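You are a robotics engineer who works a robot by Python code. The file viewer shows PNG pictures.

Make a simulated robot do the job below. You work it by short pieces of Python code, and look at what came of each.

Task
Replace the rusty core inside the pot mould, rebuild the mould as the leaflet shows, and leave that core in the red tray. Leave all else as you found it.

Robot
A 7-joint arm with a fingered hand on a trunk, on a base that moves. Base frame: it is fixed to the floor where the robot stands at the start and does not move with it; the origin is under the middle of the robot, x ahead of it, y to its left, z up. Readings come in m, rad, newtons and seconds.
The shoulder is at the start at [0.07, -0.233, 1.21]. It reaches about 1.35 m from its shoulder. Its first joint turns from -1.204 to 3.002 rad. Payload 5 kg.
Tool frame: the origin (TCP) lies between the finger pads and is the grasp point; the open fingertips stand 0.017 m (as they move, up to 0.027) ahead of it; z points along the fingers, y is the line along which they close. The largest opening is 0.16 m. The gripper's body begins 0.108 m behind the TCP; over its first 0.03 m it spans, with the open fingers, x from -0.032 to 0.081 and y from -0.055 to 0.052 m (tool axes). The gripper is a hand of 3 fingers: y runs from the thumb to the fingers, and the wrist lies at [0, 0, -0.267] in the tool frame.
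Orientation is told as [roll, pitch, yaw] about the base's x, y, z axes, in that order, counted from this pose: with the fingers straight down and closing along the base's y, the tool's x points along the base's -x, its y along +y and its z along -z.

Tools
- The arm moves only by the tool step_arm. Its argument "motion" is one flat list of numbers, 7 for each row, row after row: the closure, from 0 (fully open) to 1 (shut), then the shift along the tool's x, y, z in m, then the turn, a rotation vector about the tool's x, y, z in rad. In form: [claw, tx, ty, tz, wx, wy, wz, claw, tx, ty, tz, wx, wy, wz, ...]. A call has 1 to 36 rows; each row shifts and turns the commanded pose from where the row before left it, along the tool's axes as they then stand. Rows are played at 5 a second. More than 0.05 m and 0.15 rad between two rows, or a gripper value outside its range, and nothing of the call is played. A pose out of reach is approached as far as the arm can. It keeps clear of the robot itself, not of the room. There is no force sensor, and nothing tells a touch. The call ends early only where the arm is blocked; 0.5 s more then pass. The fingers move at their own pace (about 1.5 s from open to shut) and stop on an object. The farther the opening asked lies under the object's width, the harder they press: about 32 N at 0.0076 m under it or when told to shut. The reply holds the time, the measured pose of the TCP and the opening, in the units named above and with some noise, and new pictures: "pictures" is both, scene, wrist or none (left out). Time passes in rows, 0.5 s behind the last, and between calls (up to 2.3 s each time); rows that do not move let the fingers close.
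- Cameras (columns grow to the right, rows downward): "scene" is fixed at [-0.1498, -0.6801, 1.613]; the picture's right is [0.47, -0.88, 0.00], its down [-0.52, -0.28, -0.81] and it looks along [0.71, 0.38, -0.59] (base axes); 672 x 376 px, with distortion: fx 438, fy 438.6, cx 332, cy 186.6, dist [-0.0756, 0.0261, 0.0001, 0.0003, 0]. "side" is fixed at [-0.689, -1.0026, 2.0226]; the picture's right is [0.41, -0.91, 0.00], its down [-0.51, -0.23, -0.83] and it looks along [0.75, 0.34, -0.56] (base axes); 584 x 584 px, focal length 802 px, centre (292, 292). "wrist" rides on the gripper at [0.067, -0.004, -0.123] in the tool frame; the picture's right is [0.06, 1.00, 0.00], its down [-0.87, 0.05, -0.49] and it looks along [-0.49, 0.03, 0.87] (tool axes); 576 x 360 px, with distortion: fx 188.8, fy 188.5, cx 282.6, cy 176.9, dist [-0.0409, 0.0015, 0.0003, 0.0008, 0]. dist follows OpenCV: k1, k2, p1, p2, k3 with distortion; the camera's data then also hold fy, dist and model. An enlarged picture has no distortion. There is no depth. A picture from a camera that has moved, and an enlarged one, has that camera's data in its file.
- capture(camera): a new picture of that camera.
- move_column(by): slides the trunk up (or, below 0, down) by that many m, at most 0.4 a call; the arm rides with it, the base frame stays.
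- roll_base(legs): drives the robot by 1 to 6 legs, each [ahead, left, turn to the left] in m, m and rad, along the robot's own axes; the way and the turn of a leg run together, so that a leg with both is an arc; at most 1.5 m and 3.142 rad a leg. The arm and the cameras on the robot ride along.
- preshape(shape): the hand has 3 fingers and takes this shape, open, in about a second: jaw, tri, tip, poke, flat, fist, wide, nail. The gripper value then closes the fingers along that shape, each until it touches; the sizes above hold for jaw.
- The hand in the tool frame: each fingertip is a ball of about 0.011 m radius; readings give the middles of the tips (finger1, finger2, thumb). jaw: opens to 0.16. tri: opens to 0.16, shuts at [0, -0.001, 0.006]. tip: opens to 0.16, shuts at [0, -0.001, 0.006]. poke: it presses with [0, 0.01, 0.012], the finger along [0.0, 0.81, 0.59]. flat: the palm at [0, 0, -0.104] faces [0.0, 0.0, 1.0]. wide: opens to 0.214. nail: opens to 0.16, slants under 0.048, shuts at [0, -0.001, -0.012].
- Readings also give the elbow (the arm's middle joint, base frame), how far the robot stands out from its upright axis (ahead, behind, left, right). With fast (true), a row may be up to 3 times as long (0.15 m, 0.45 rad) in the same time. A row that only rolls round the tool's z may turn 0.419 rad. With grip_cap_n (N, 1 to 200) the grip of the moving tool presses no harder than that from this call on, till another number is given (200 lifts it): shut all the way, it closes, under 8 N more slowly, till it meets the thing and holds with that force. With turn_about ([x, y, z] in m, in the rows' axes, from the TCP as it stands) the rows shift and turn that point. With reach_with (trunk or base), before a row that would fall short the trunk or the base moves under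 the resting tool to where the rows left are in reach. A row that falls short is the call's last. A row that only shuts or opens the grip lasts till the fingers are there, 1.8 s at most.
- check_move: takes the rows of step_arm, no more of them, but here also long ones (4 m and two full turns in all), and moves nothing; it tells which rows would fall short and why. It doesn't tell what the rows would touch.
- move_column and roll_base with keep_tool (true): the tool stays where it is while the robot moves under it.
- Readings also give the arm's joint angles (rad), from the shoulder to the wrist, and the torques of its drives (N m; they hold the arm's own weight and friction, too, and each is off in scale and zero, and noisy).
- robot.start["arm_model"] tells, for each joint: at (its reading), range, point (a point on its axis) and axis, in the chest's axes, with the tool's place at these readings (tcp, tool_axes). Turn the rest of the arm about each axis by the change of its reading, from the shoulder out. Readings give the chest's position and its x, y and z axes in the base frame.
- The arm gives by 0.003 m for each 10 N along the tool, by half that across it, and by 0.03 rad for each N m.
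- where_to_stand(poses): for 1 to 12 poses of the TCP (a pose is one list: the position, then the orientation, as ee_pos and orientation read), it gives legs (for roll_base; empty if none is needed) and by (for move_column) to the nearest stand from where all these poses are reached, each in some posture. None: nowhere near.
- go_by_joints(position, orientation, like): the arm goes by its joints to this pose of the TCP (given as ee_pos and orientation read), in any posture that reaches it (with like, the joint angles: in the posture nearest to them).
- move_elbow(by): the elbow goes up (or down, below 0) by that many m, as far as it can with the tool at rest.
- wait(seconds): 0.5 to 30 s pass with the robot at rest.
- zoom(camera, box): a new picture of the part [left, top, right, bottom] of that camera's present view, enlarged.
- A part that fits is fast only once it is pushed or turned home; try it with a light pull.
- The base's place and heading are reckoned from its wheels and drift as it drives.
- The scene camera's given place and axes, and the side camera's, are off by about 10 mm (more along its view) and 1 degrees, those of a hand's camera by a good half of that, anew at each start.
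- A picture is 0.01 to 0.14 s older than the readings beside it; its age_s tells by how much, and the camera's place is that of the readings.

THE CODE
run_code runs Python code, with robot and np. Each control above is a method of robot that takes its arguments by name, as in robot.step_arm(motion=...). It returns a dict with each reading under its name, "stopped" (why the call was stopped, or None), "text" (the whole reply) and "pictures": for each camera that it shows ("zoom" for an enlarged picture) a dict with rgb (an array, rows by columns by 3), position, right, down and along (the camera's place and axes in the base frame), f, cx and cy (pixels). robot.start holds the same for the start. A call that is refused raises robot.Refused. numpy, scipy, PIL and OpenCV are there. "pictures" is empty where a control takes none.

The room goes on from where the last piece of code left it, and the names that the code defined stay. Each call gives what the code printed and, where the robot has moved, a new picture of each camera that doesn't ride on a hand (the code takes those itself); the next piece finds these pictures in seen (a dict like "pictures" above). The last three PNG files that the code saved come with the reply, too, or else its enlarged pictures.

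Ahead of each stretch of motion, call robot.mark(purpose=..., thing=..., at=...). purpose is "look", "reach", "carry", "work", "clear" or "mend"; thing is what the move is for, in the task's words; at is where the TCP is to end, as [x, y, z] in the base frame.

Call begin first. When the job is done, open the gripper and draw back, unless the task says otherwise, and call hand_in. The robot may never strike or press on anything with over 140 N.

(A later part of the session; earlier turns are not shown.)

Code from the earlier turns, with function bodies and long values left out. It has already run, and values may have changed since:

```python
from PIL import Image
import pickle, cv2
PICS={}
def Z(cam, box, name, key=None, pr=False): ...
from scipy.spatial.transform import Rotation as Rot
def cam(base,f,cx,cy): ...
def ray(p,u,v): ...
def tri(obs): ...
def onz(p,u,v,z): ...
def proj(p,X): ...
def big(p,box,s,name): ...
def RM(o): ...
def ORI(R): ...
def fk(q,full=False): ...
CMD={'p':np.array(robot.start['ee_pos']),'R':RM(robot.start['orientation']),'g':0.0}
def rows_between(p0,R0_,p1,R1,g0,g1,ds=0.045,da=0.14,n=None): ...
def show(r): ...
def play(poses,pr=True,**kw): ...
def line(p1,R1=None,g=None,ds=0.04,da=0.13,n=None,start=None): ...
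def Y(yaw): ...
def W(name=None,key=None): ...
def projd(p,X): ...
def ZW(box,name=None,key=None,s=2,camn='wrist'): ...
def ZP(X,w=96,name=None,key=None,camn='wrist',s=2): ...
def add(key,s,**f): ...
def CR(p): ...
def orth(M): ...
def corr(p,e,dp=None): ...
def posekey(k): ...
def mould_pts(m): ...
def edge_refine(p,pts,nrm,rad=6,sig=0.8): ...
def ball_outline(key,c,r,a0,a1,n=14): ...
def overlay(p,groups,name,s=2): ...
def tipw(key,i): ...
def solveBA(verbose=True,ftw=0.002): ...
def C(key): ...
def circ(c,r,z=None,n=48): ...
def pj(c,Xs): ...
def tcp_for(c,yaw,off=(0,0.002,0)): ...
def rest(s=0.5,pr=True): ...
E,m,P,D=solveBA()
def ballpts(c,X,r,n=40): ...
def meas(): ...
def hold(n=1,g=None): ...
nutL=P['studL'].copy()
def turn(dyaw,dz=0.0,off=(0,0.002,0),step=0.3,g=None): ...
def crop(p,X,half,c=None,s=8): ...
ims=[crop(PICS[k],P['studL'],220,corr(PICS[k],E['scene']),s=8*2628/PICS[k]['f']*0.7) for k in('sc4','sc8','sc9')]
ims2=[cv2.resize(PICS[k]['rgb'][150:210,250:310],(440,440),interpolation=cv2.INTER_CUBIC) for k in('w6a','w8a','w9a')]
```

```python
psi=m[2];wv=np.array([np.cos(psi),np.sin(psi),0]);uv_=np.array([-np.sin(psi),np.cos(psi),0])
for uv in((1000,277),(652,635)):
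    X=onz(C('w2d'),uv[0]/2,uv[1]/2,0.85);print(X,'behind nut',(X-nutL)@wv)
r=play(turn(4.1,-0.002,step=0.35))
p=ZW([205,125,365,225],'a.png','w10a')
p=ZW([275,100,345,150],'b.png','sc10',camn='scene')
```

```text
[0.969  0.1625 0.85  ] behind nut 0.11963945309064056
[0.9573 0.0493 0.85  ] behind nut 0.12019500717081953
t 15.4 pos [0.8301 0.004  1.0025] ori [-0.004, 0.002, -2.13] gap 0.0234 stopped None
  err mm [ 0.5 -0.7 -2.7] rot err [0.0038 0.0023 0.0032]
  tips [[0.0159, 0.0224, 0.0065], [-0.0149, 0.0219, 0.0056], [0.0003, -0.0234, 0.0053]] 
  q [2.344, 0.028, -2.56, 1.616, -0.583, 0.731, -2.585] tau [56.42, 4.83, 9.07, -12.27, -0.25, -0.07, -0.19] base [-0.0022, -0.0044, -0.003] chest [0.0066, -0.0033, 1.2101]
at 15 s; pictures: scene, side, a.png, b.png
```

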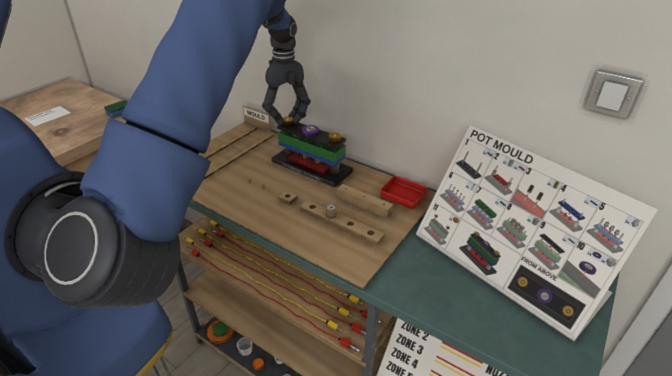

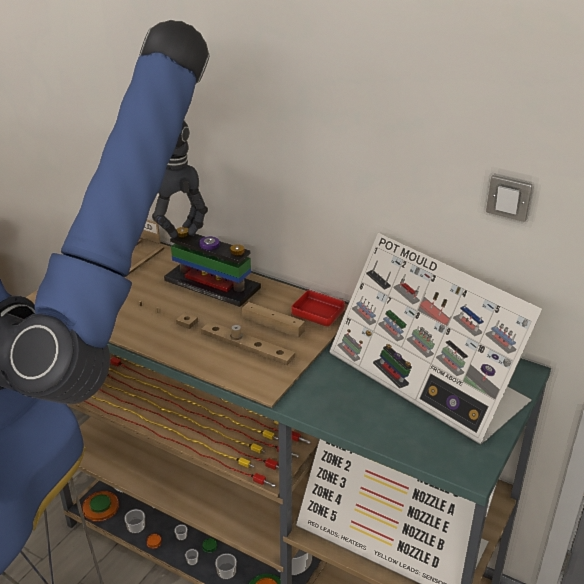

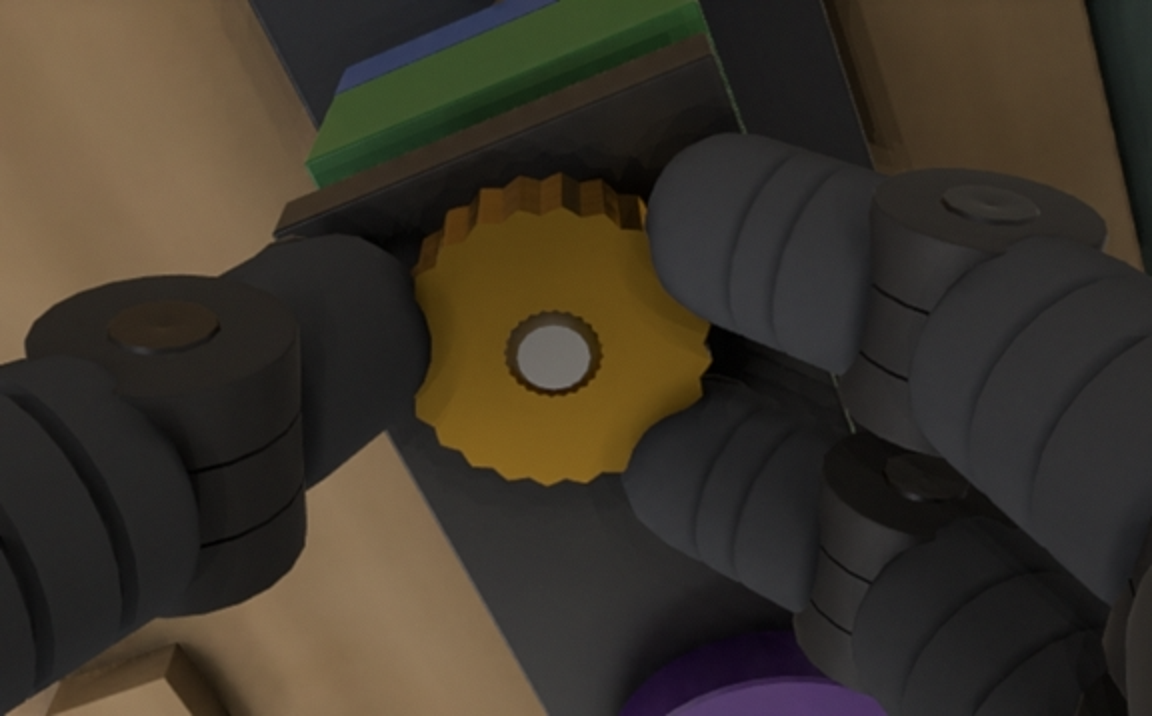

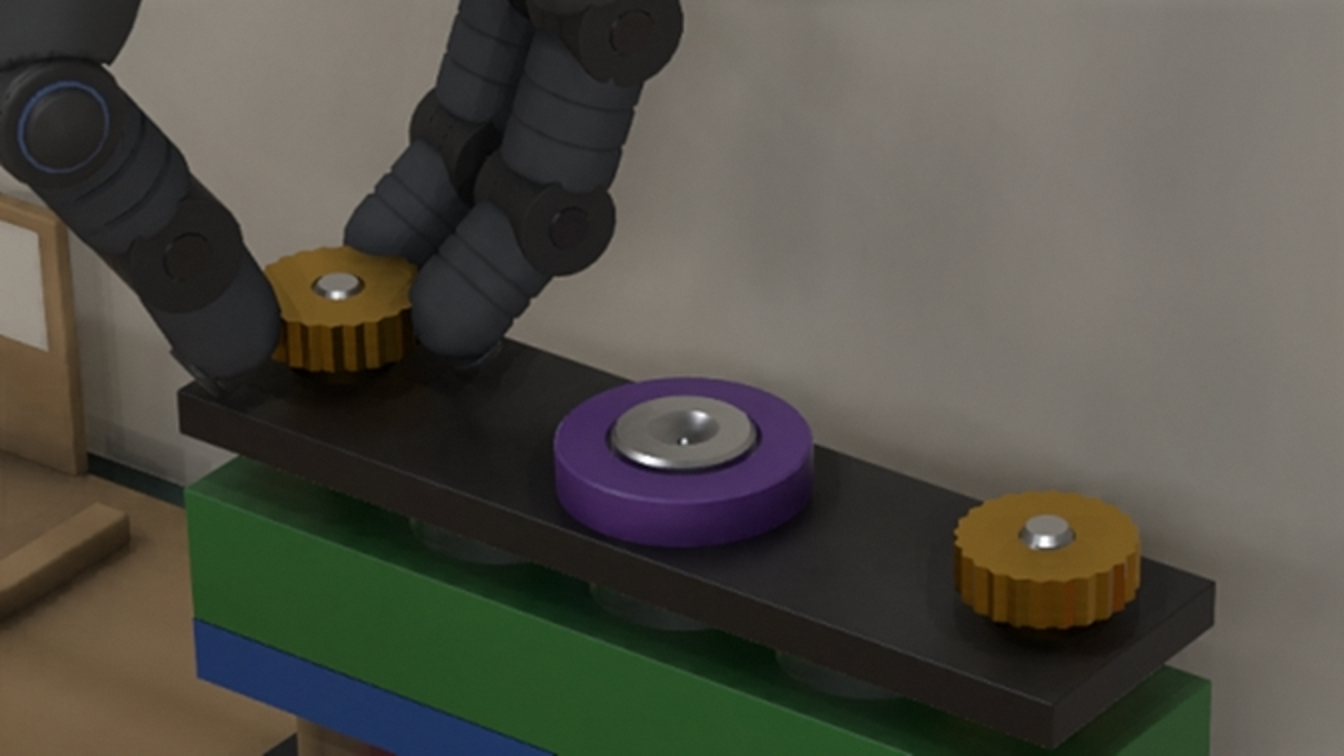

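```python
r=play(turn(0.3,0.004,step=0.15))
p=ZW([205,125,365,225],'a.png','w11a')
p=ZW([275,100,345,150],'b.png','sc11',camn='scene')
```

```text
t 16.4 pos [0.8297 0.0046 1.0039] ori [-0.001, 0.001, -1.828] gap 0.0232 stopped None
  err mm [ 0.3  0.5 -5.3] rot err [0.0012 0.0007 0.0052]
  tips [[0.0154, 0.0224, 0.0056], [-0.0149, 0.0219, 0.0056], [0.0004, -0.0216, 0.0052]] 
  q [2.347, 0.026, -2.559, 1.62, -0.586, 0.731, -2.885] tau [62.6, 4.87, 11.87, -15.51, 0.75, -0.06, -0.15] base [-0.0022, -0.0044, -0.003] chest [0.0078, -0.0041, 1.2094]
at 16 s; pictures: scene, side, a.png, b.png
```

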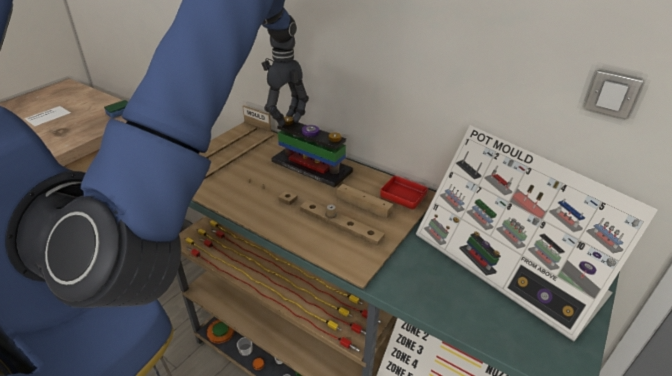

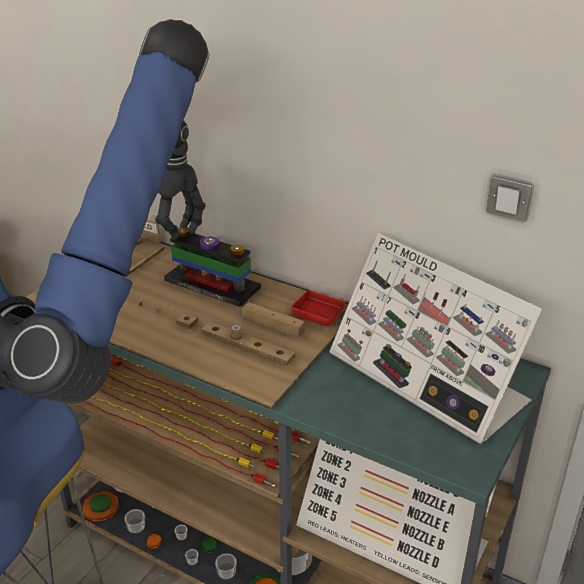

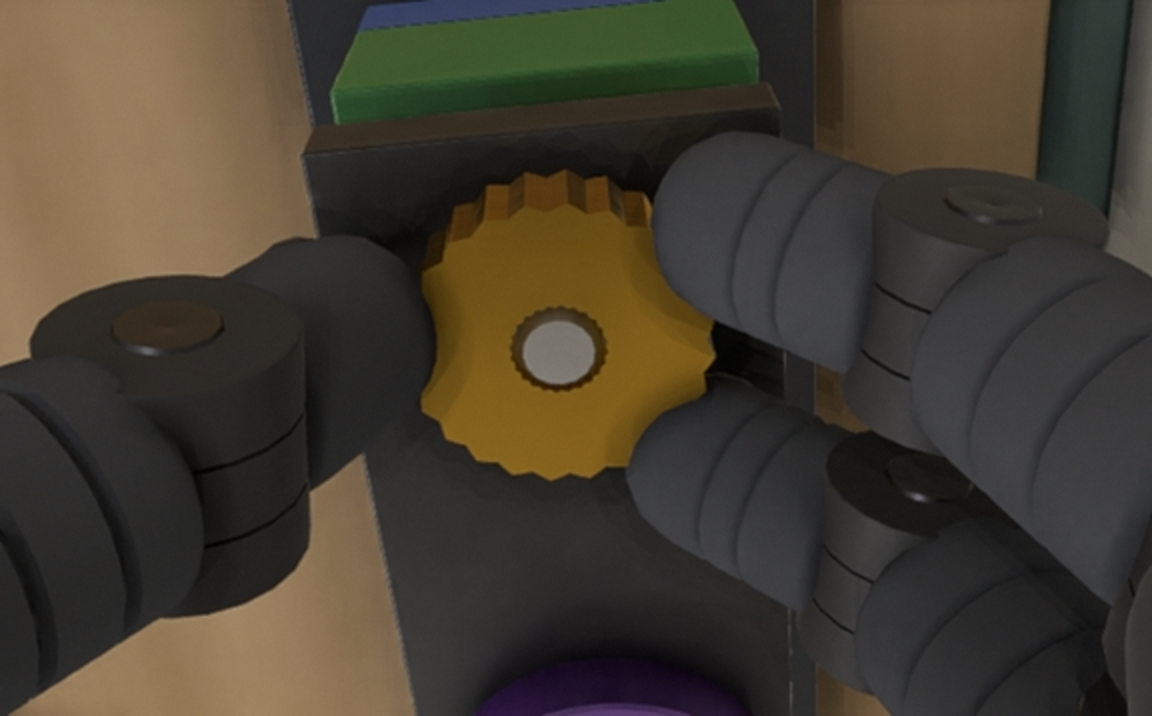

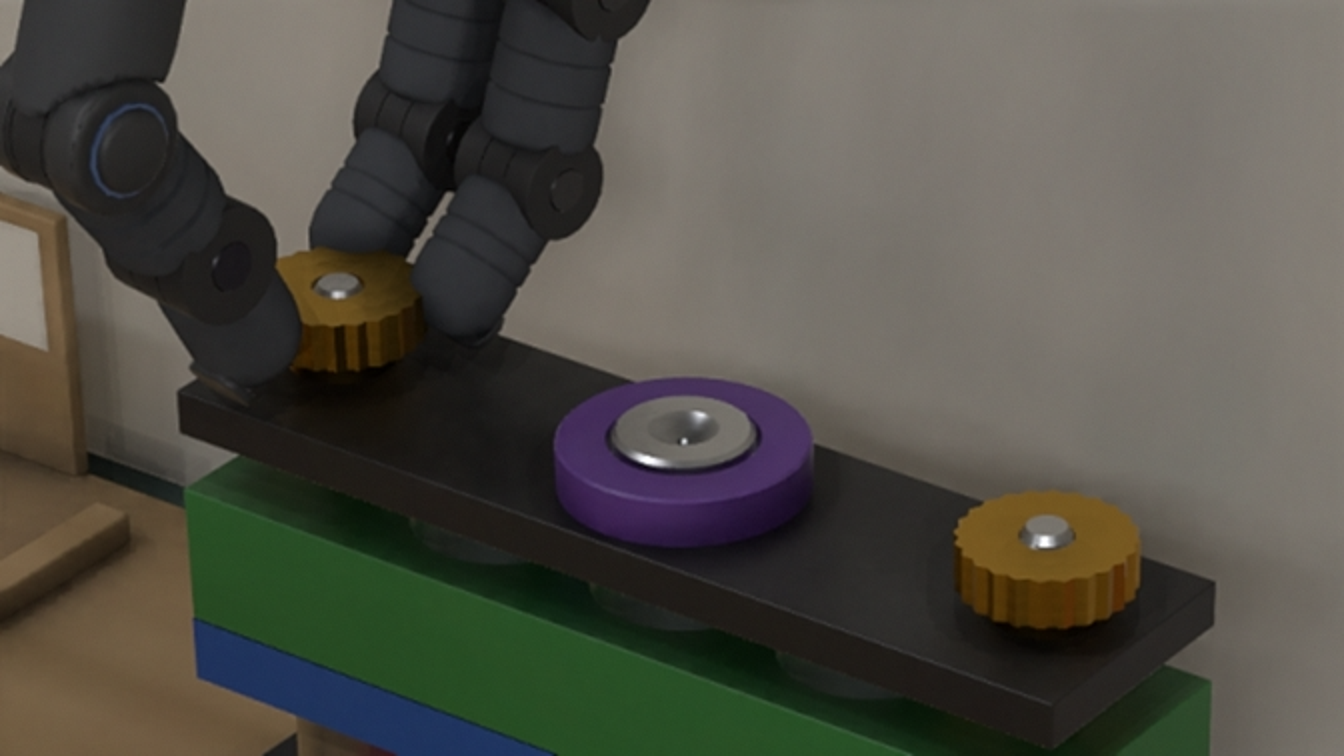

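```python
def seq(*fs):
    """chain pose lists built lazily from the running command"""
    save=dict(CMD);out=[]
    for f in fs:
        ps=f();out+=ps;CMD.update(p=ps[-1][0],R=ps[-1][1],g=ps[-1][2])
    CMD.update(save);return out
robot.mark(purpose='work',thing='left nut of the pot mould',at=[0.831,0.002,1.001])
r=play(seq(lambda:line(CMD['p']+[0,0,-0.003],n=1),lambda:hold(1,0.73),lambda:turn(-5.85,-0.0035,step=0.39),lambda:hold(1)))
p=ZW([205,125,365,225],'a.png','w12a')
p=ZW([275,100,345,150],'b.png','sc12',camn='scene')
```

```text
t 21.1 pos [0.8302 0.0025 1.0003] ori [0.002, -0.001, -1.402] gap 0.0435 stopped None
  err mm [ 0.9 -0.8 -2.4] rot err [-0.0006 -0.0021 -0.002 ]
  tips [[0.0157, 0.0312, 0.0067], [-0.0151, 0.0313, 0.006], [-0.0004, -0.0334, 0.005]] 
  q [1.936, 0.279, -1.827, 1.494, -1.447, 0.354, 2.592] tau [59.43, -2.07, 17.47, -4.04, -0.05, -0.24, -0.2] base [-0.0022, -0.0044, -0.003] chest [0.0062, -0.002, 1.2091]
at 21 s; pictures: scene, side, a.png, b.png
```

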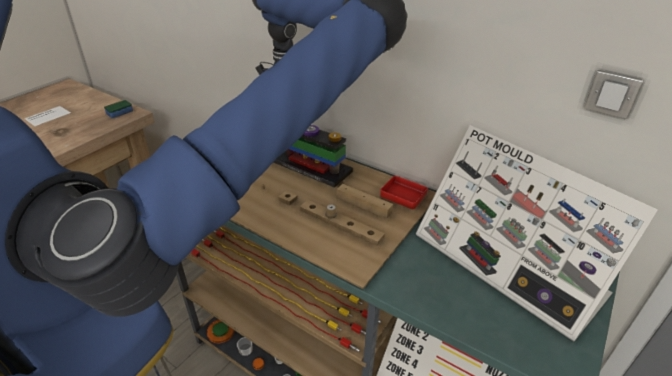

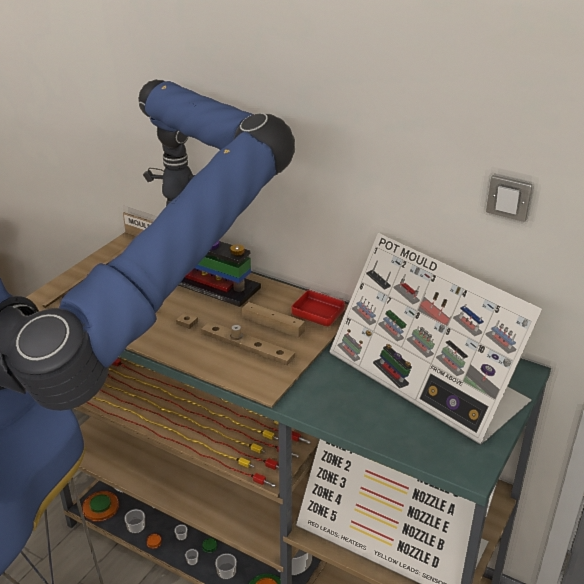

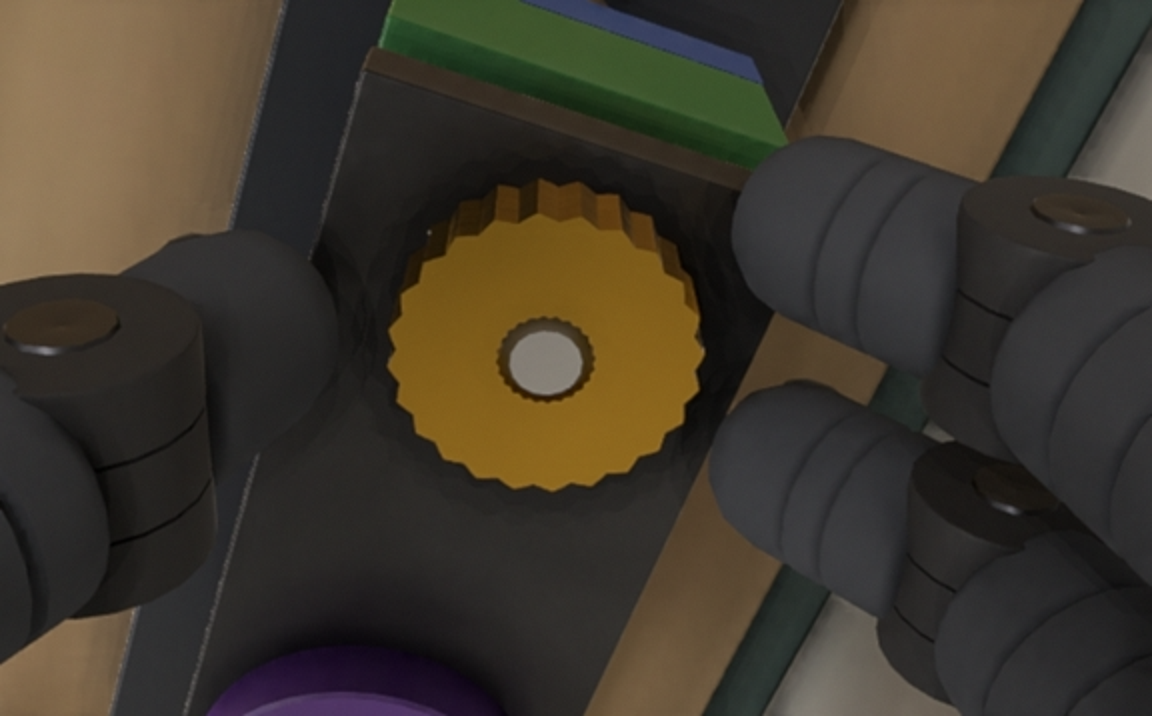

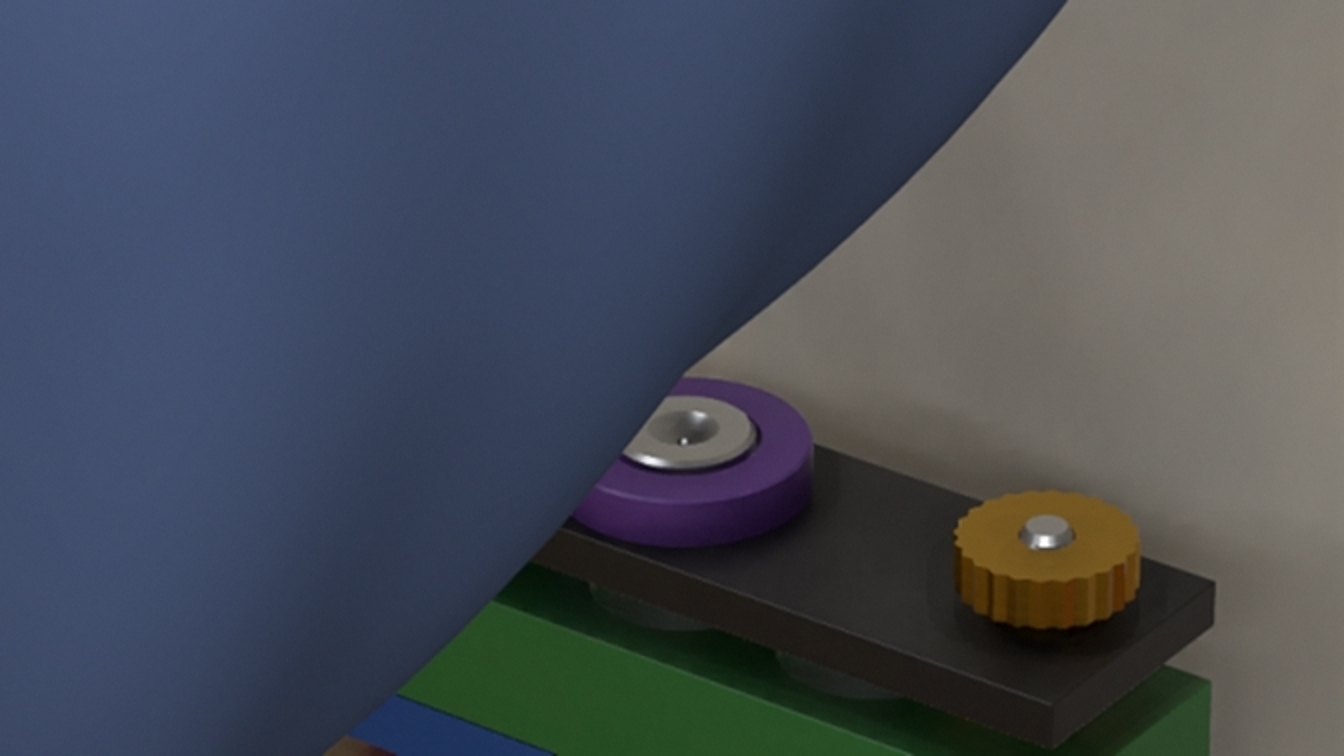

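```python
r=play(seq(lambda:hold(1,1.0),lambda:turn(5.8,0.0045,step=0.39)))
p=ZW([205,125,365,225],'a.png','w13a')
p=ZW([275,100,345,150],'b.png','sc13',camn='scene')
```

```text
t 25.5 pos [0.8298 0.0047 1.0036] ori [0.003, 0.007, -1.878] gap 0.0232 stopped None
  err mm [ 0.4  0.5 -3.6] rot err [ 0.0058 -0.005   0.0052]
  tips [[0.0152, 0.0211, 0.0068], [-0.015, 0.0222, 0.0059], [0.0004, -0.023, 0.004]] 
  q [2.351, 0.028, -2.562, 1.623, -0.576, 0.726, -2.831] tau [55.86, 4.53, 8.18, -10.12, -1.03, 0.82, -0.1] base [-0.0022, -0.0044, -0.003] chest [0.0071, -0.0007, 1.2091]
at 25 s; pictures: scene, side, a.png, b.png
```

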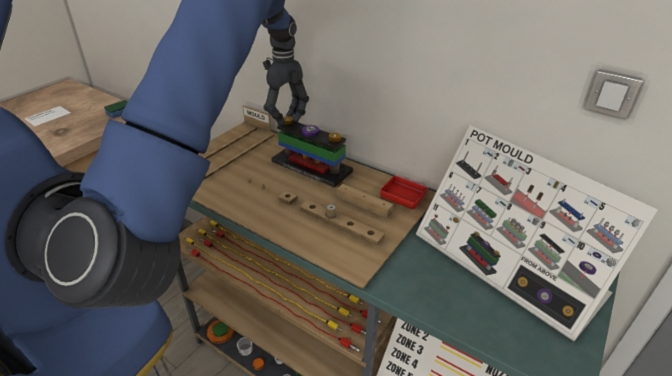

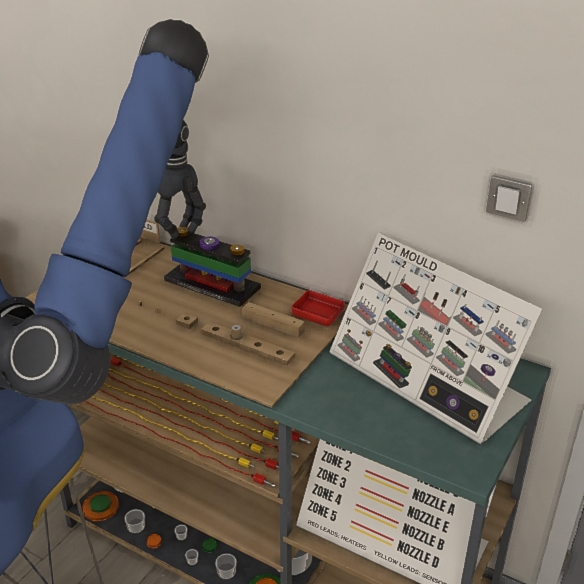

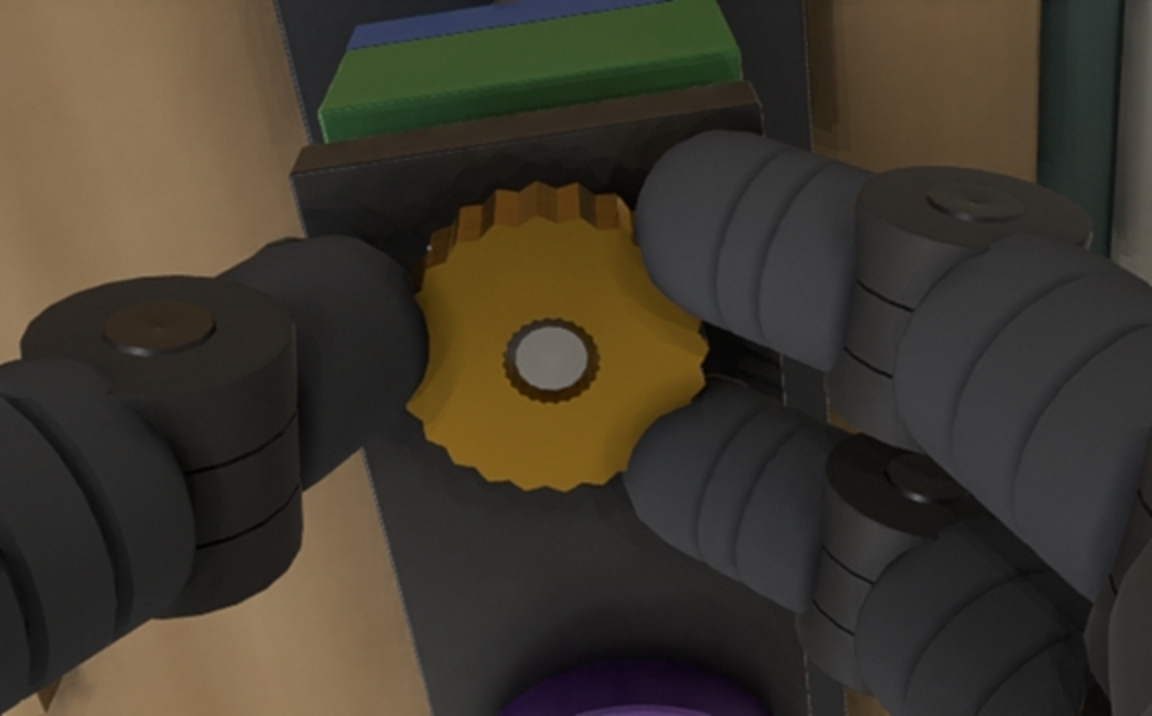

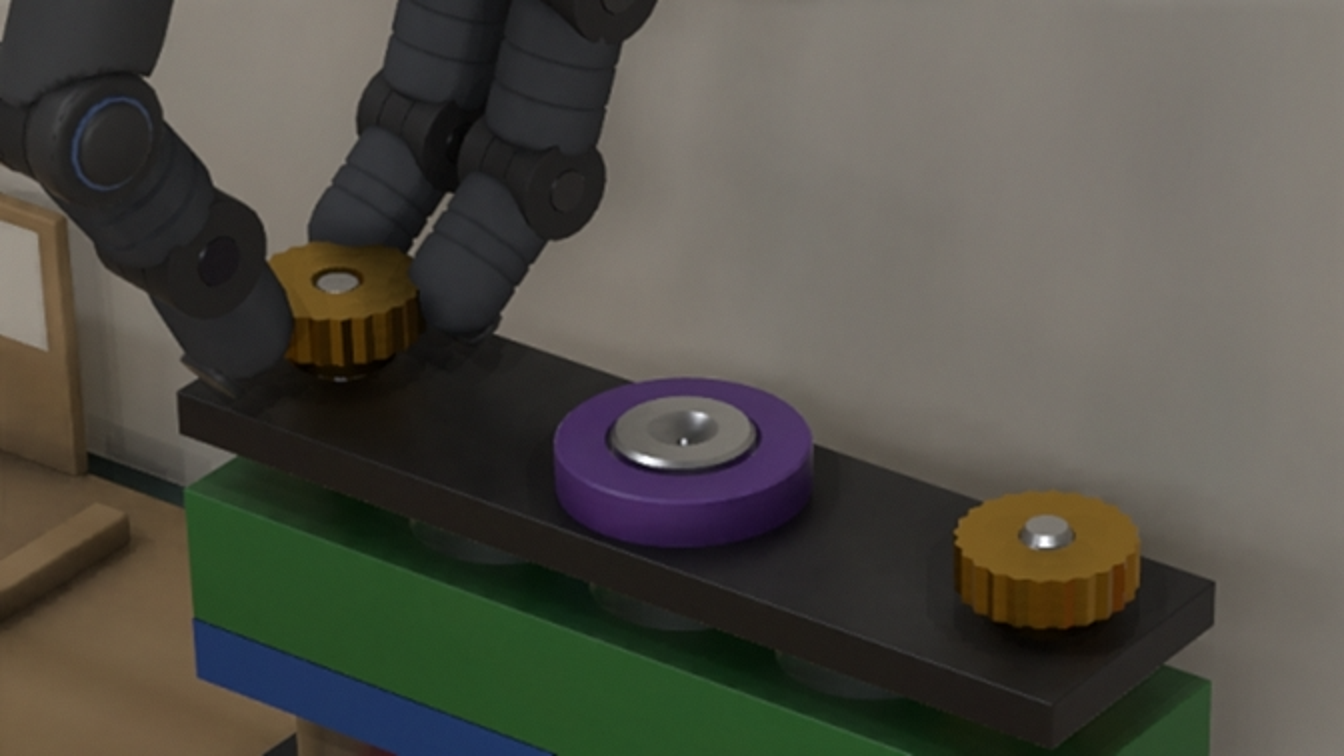

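```python
r=play(turn(0.1,0.004,step=0.05))
p=ZW([205,125,365,225],'a.png','w14a')
p=ZW([275,100,345,150],'b.png','sc14',camn='scene')
```

```text
t 26.3 pos [0.8284 0.0048 1.0048] ori [0.002, -0.001, -1.774] gap 0.0221 stopped None
  err mm [-1.   0.8 -6.4] rot err [-0.0014 -0.0018  0.0092]
  tips [[0.0149, 0.0213, 0.0076], [-0.0151, 0.0227, 0.0059], [-0.0001, -0.0215, 0.0044]] 
  q [2.356, 0.021, -2.569, 1.623, -0.571, 0.735, -2.93] tau [61.1, 6.36, 8.84, -12.68, -1.46, 1.15, -0.24] base [-0.0022, -0.0044, -0.003] chest [0.006, -0.0022, 1.2093]
at 26 s; pictures: scene, side, a.png, b.png
```

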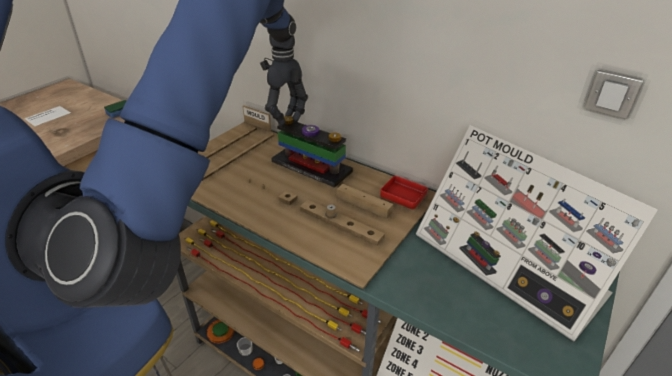

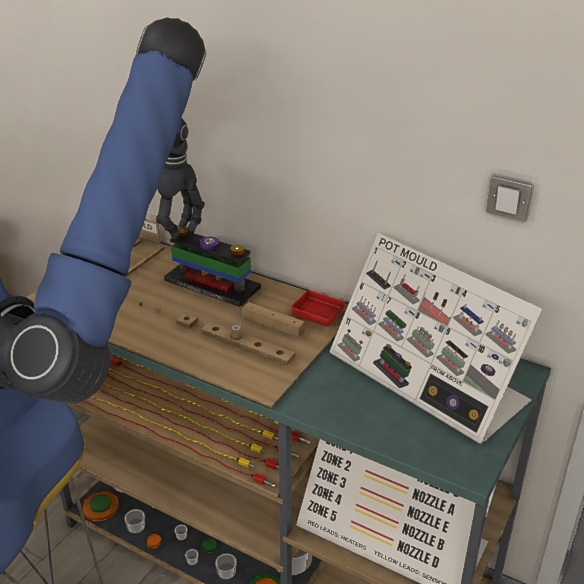

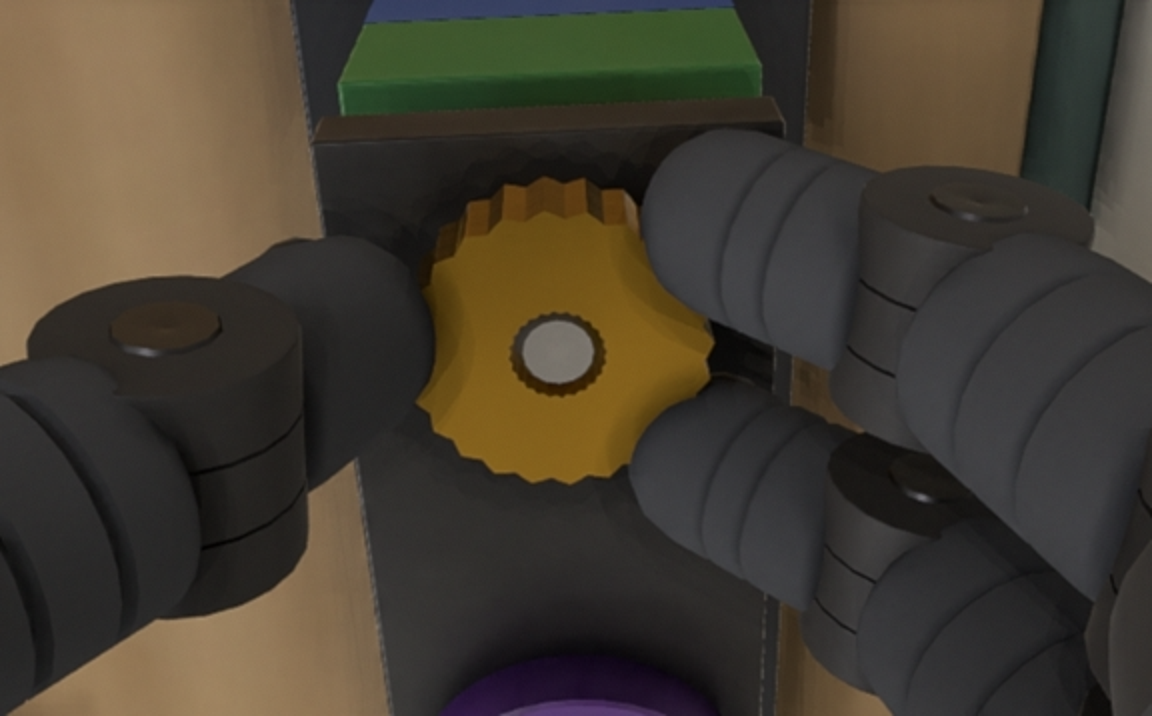

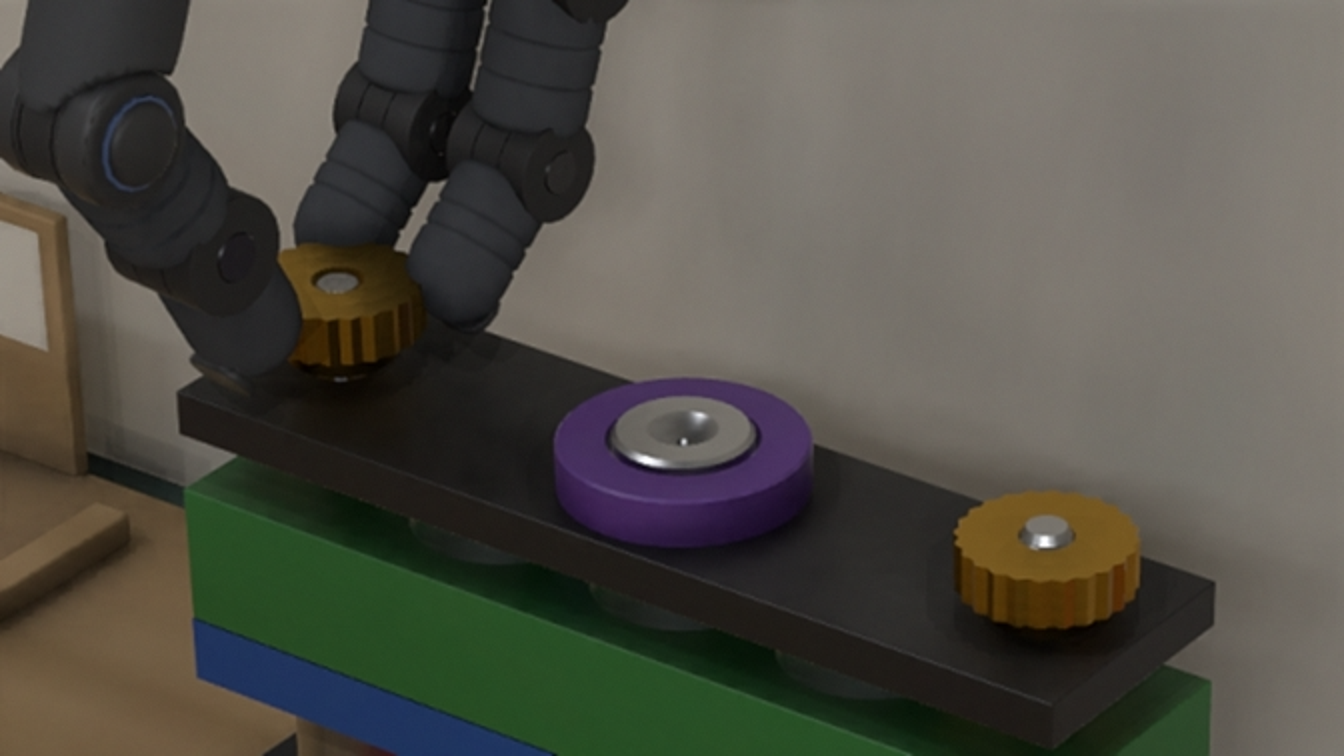

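```python
r=play(seq(lambda:line(CMD['p']+[0,0,-0.003],n=1),lambda:hold(1,0.73),lambda:turn(-5.9,-0.0036,step=0.395),lambda:hold(1)))
p=ZW([205,125,365,225],'a.png','w15a')
def nut_pix(p):
    """centre of the nut's bore in a wrist zoom (2x pixel units)"""
    im=p['rgb'].astype(float);y=((im[...,0]-im[...,2])>45)&(im[...,2]<0.45*im[...,0])
    from scipy import ndimage as ni
    lab,n=ni.label(y);i=1+np.argmax(ni.sum(y,lab,range(1,n+1)));mk=lab==i
    hole=ni.binary_fill_holes(mk)&~mk;lab,n=ni.label(hole);i=1+np.argmax(ni.sum(hole,lab,range(1,n+1)))
    cy,cx=ni.center_of_mass(lab==i);return np.array([cx+.5,cy+.5])*2
print([nut_pix(PICS[k]) for k in('w5a','w12a','w15a')])
```

```text
t 31.2 pos [0.8284 0.0032 1.0045] ori [0.004, 0.002, -1.406] gap 0.044 stopped None
  err mm [-0.9 -0.1 -0.1] rot err [ 0.0026 -0.0036 -0.006 ]
  tips [[0.0153, 0.0333, 0.0061], [-0.0141, 0.0336, 0.0077], [-0.0003, -0.0333, 0.0047]] 
  q [1.934, 0.281, -1.82, 1.499, -1.452, 0.351, 2.601] tau [57.89, -1.96, 16.78, -4.44, -0.05, -0.26, -0.11] base [-0.0022, -0.0044, -0.003] chest [0.0055, -0.0034, 1.2102]
[array([564.9645, 356.2028]), array([545.6686, 357.9495]), array([556.6992, 351.4244])]
at 31 s; pictures: scene, side, a.png
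```

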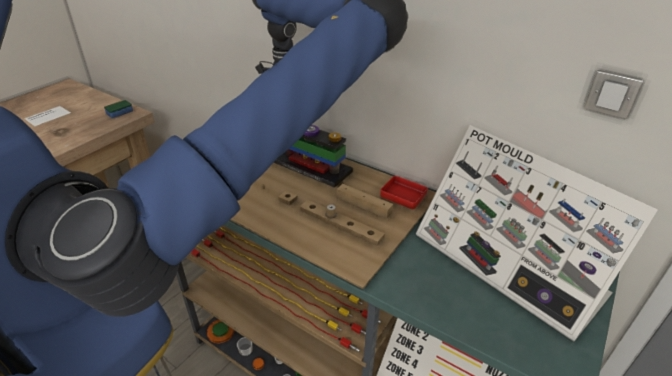

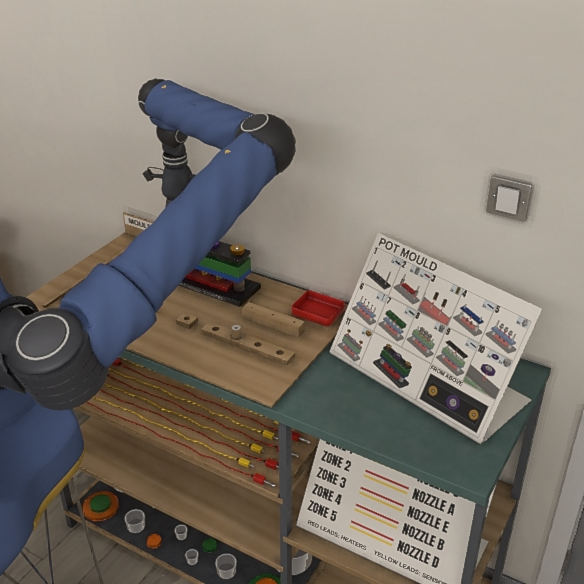

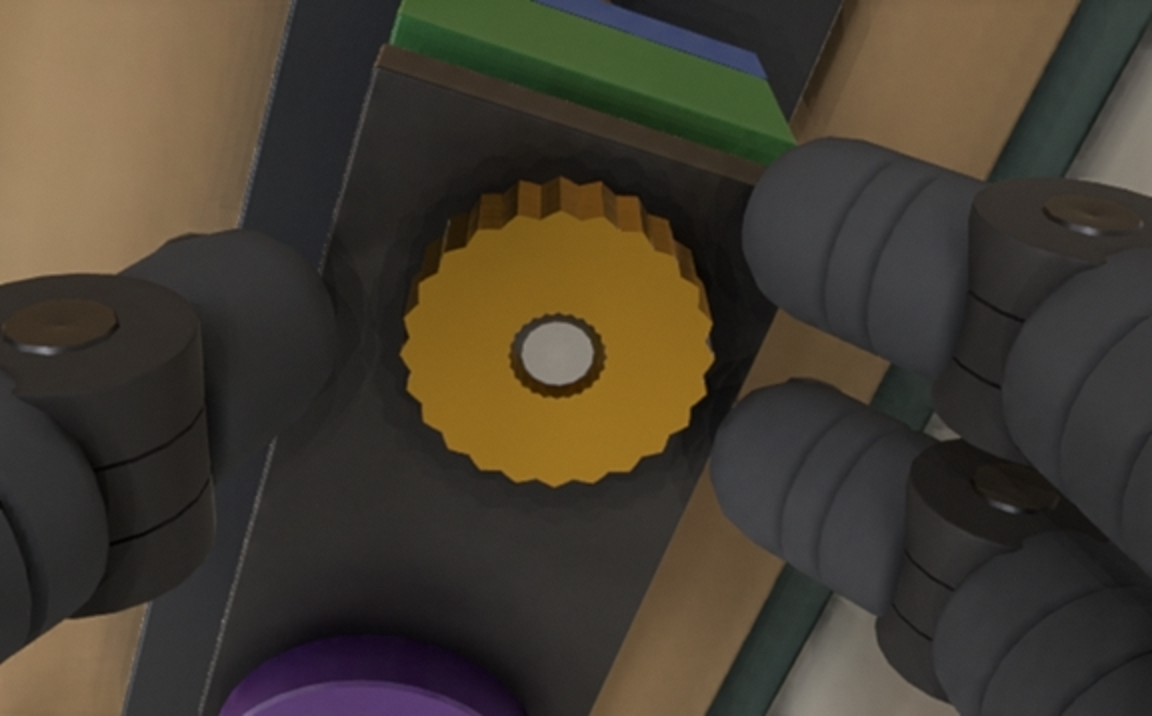

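```python
r=play(seq(lambda:line(CMD['p']+[0,0,-0.0012],n=1),lambda:hold(1,1.0),lambda:turn(1.9,0.005,step=0.39)))
p=ZW([205,125,365,225],'a.png','w16a')
p=ZW([275,100,345,150],'b.png','sc16',camn='scene')
```

```text
t 33.7 pos [0.8324 0.0009 1.0043] ori [0.0, -0.001, 0.499] gap 0.0245 stopped None
  err mm [ 0.1 -1.  -4.1] rot err [ 0.0005 -0.0009 -0.001 ]
  tips [[0.0146, 0.0212, 0.0055], [-0.0147, 0.0226, 0.0063], [-0.0002, -0.0232, 0.0043]] 
  q [2.166, 0.19, -2.206, 1.559, -1.072, 0.583, 0.827] tau [64.9, 2.64, 18.15, -11.65, -0.33, -0.4, -0.16] base [-0.0022, -0.0044, -0.003] chest [0.008, -0.0022, 1.2087]
at 34 s; pictures: scene, side, a.png, b.png
```

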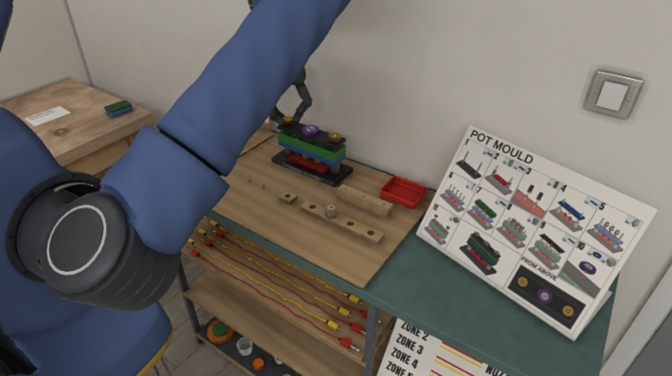

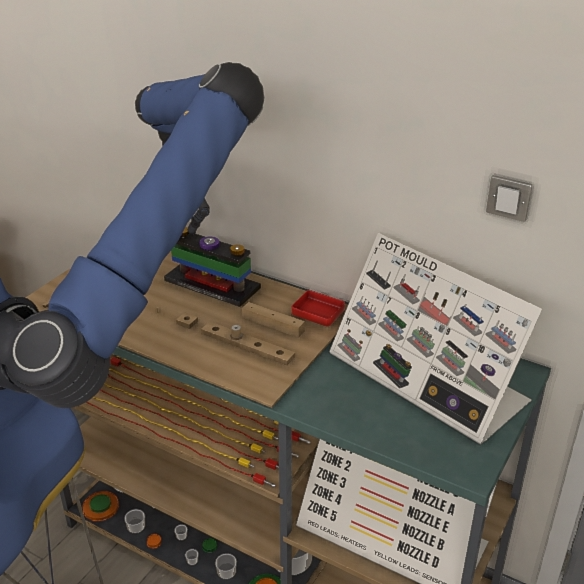

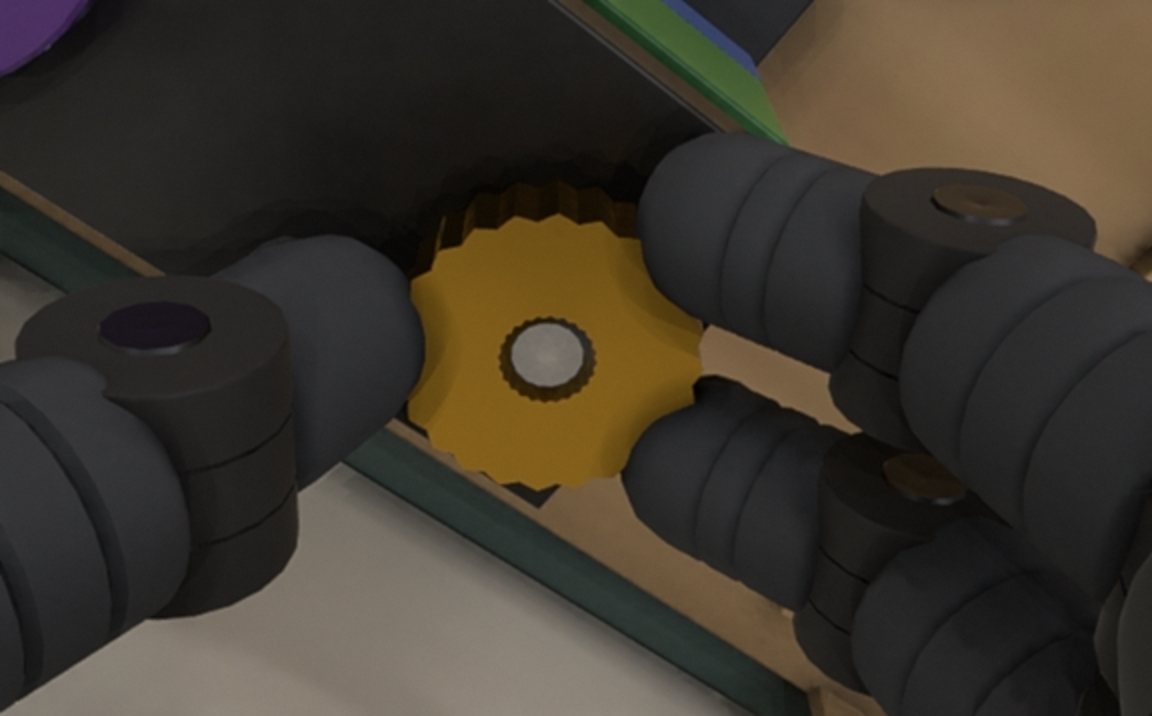

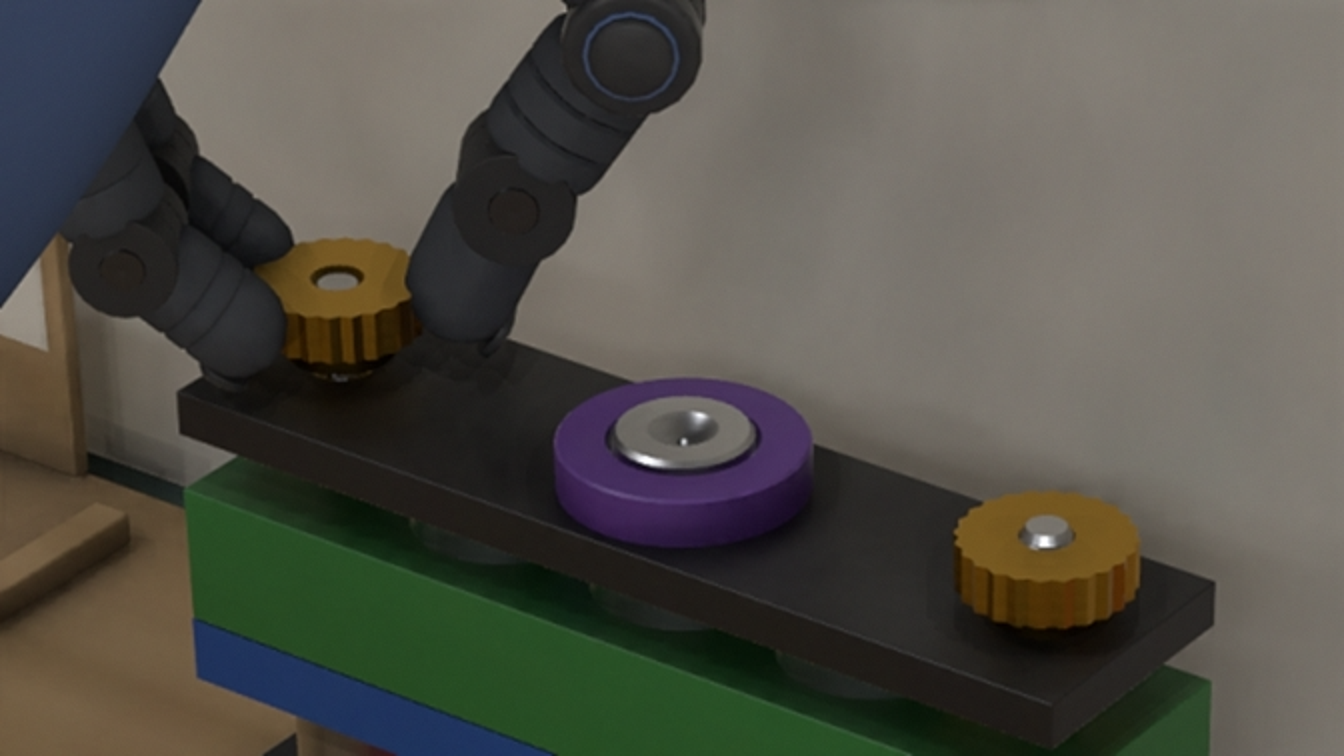

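```python
r=play(turn(3.95,0.002,step=0.395))
p=ZW([205,125,365,225],'a.png','w17a')
p=ZW([275,100,345,150],'b.png','sc17',camn='scene')
```

```text
t 36.3 pos [0.8301 0.0047 1.0059] ori [-0.003, 0.003, -1.836] gap 0.0235 stopped None
  err mm [ 0.7  0.6 -4.5] rot err [ 0.0037  0.0021 -0.0028]
  tips [[0.0149, 0.0217, 0.0065], [-0.0147, 0.0226, 0.0063], [-0.0002, -0.0232, 0.0043]] 
  q [2.351, 0.028, -2.559, 1.618, -0.583, 0.738, -2.88] tau [61.08, 5.64, 10.98, -14.96, -0.21, 0.09, -0.11] base [-0.0022, -0.0044, -0.003] chest [0.0071, -0.0026, 1.2086]
at 36 s; pictures: scene, side, a.png, b.png
```

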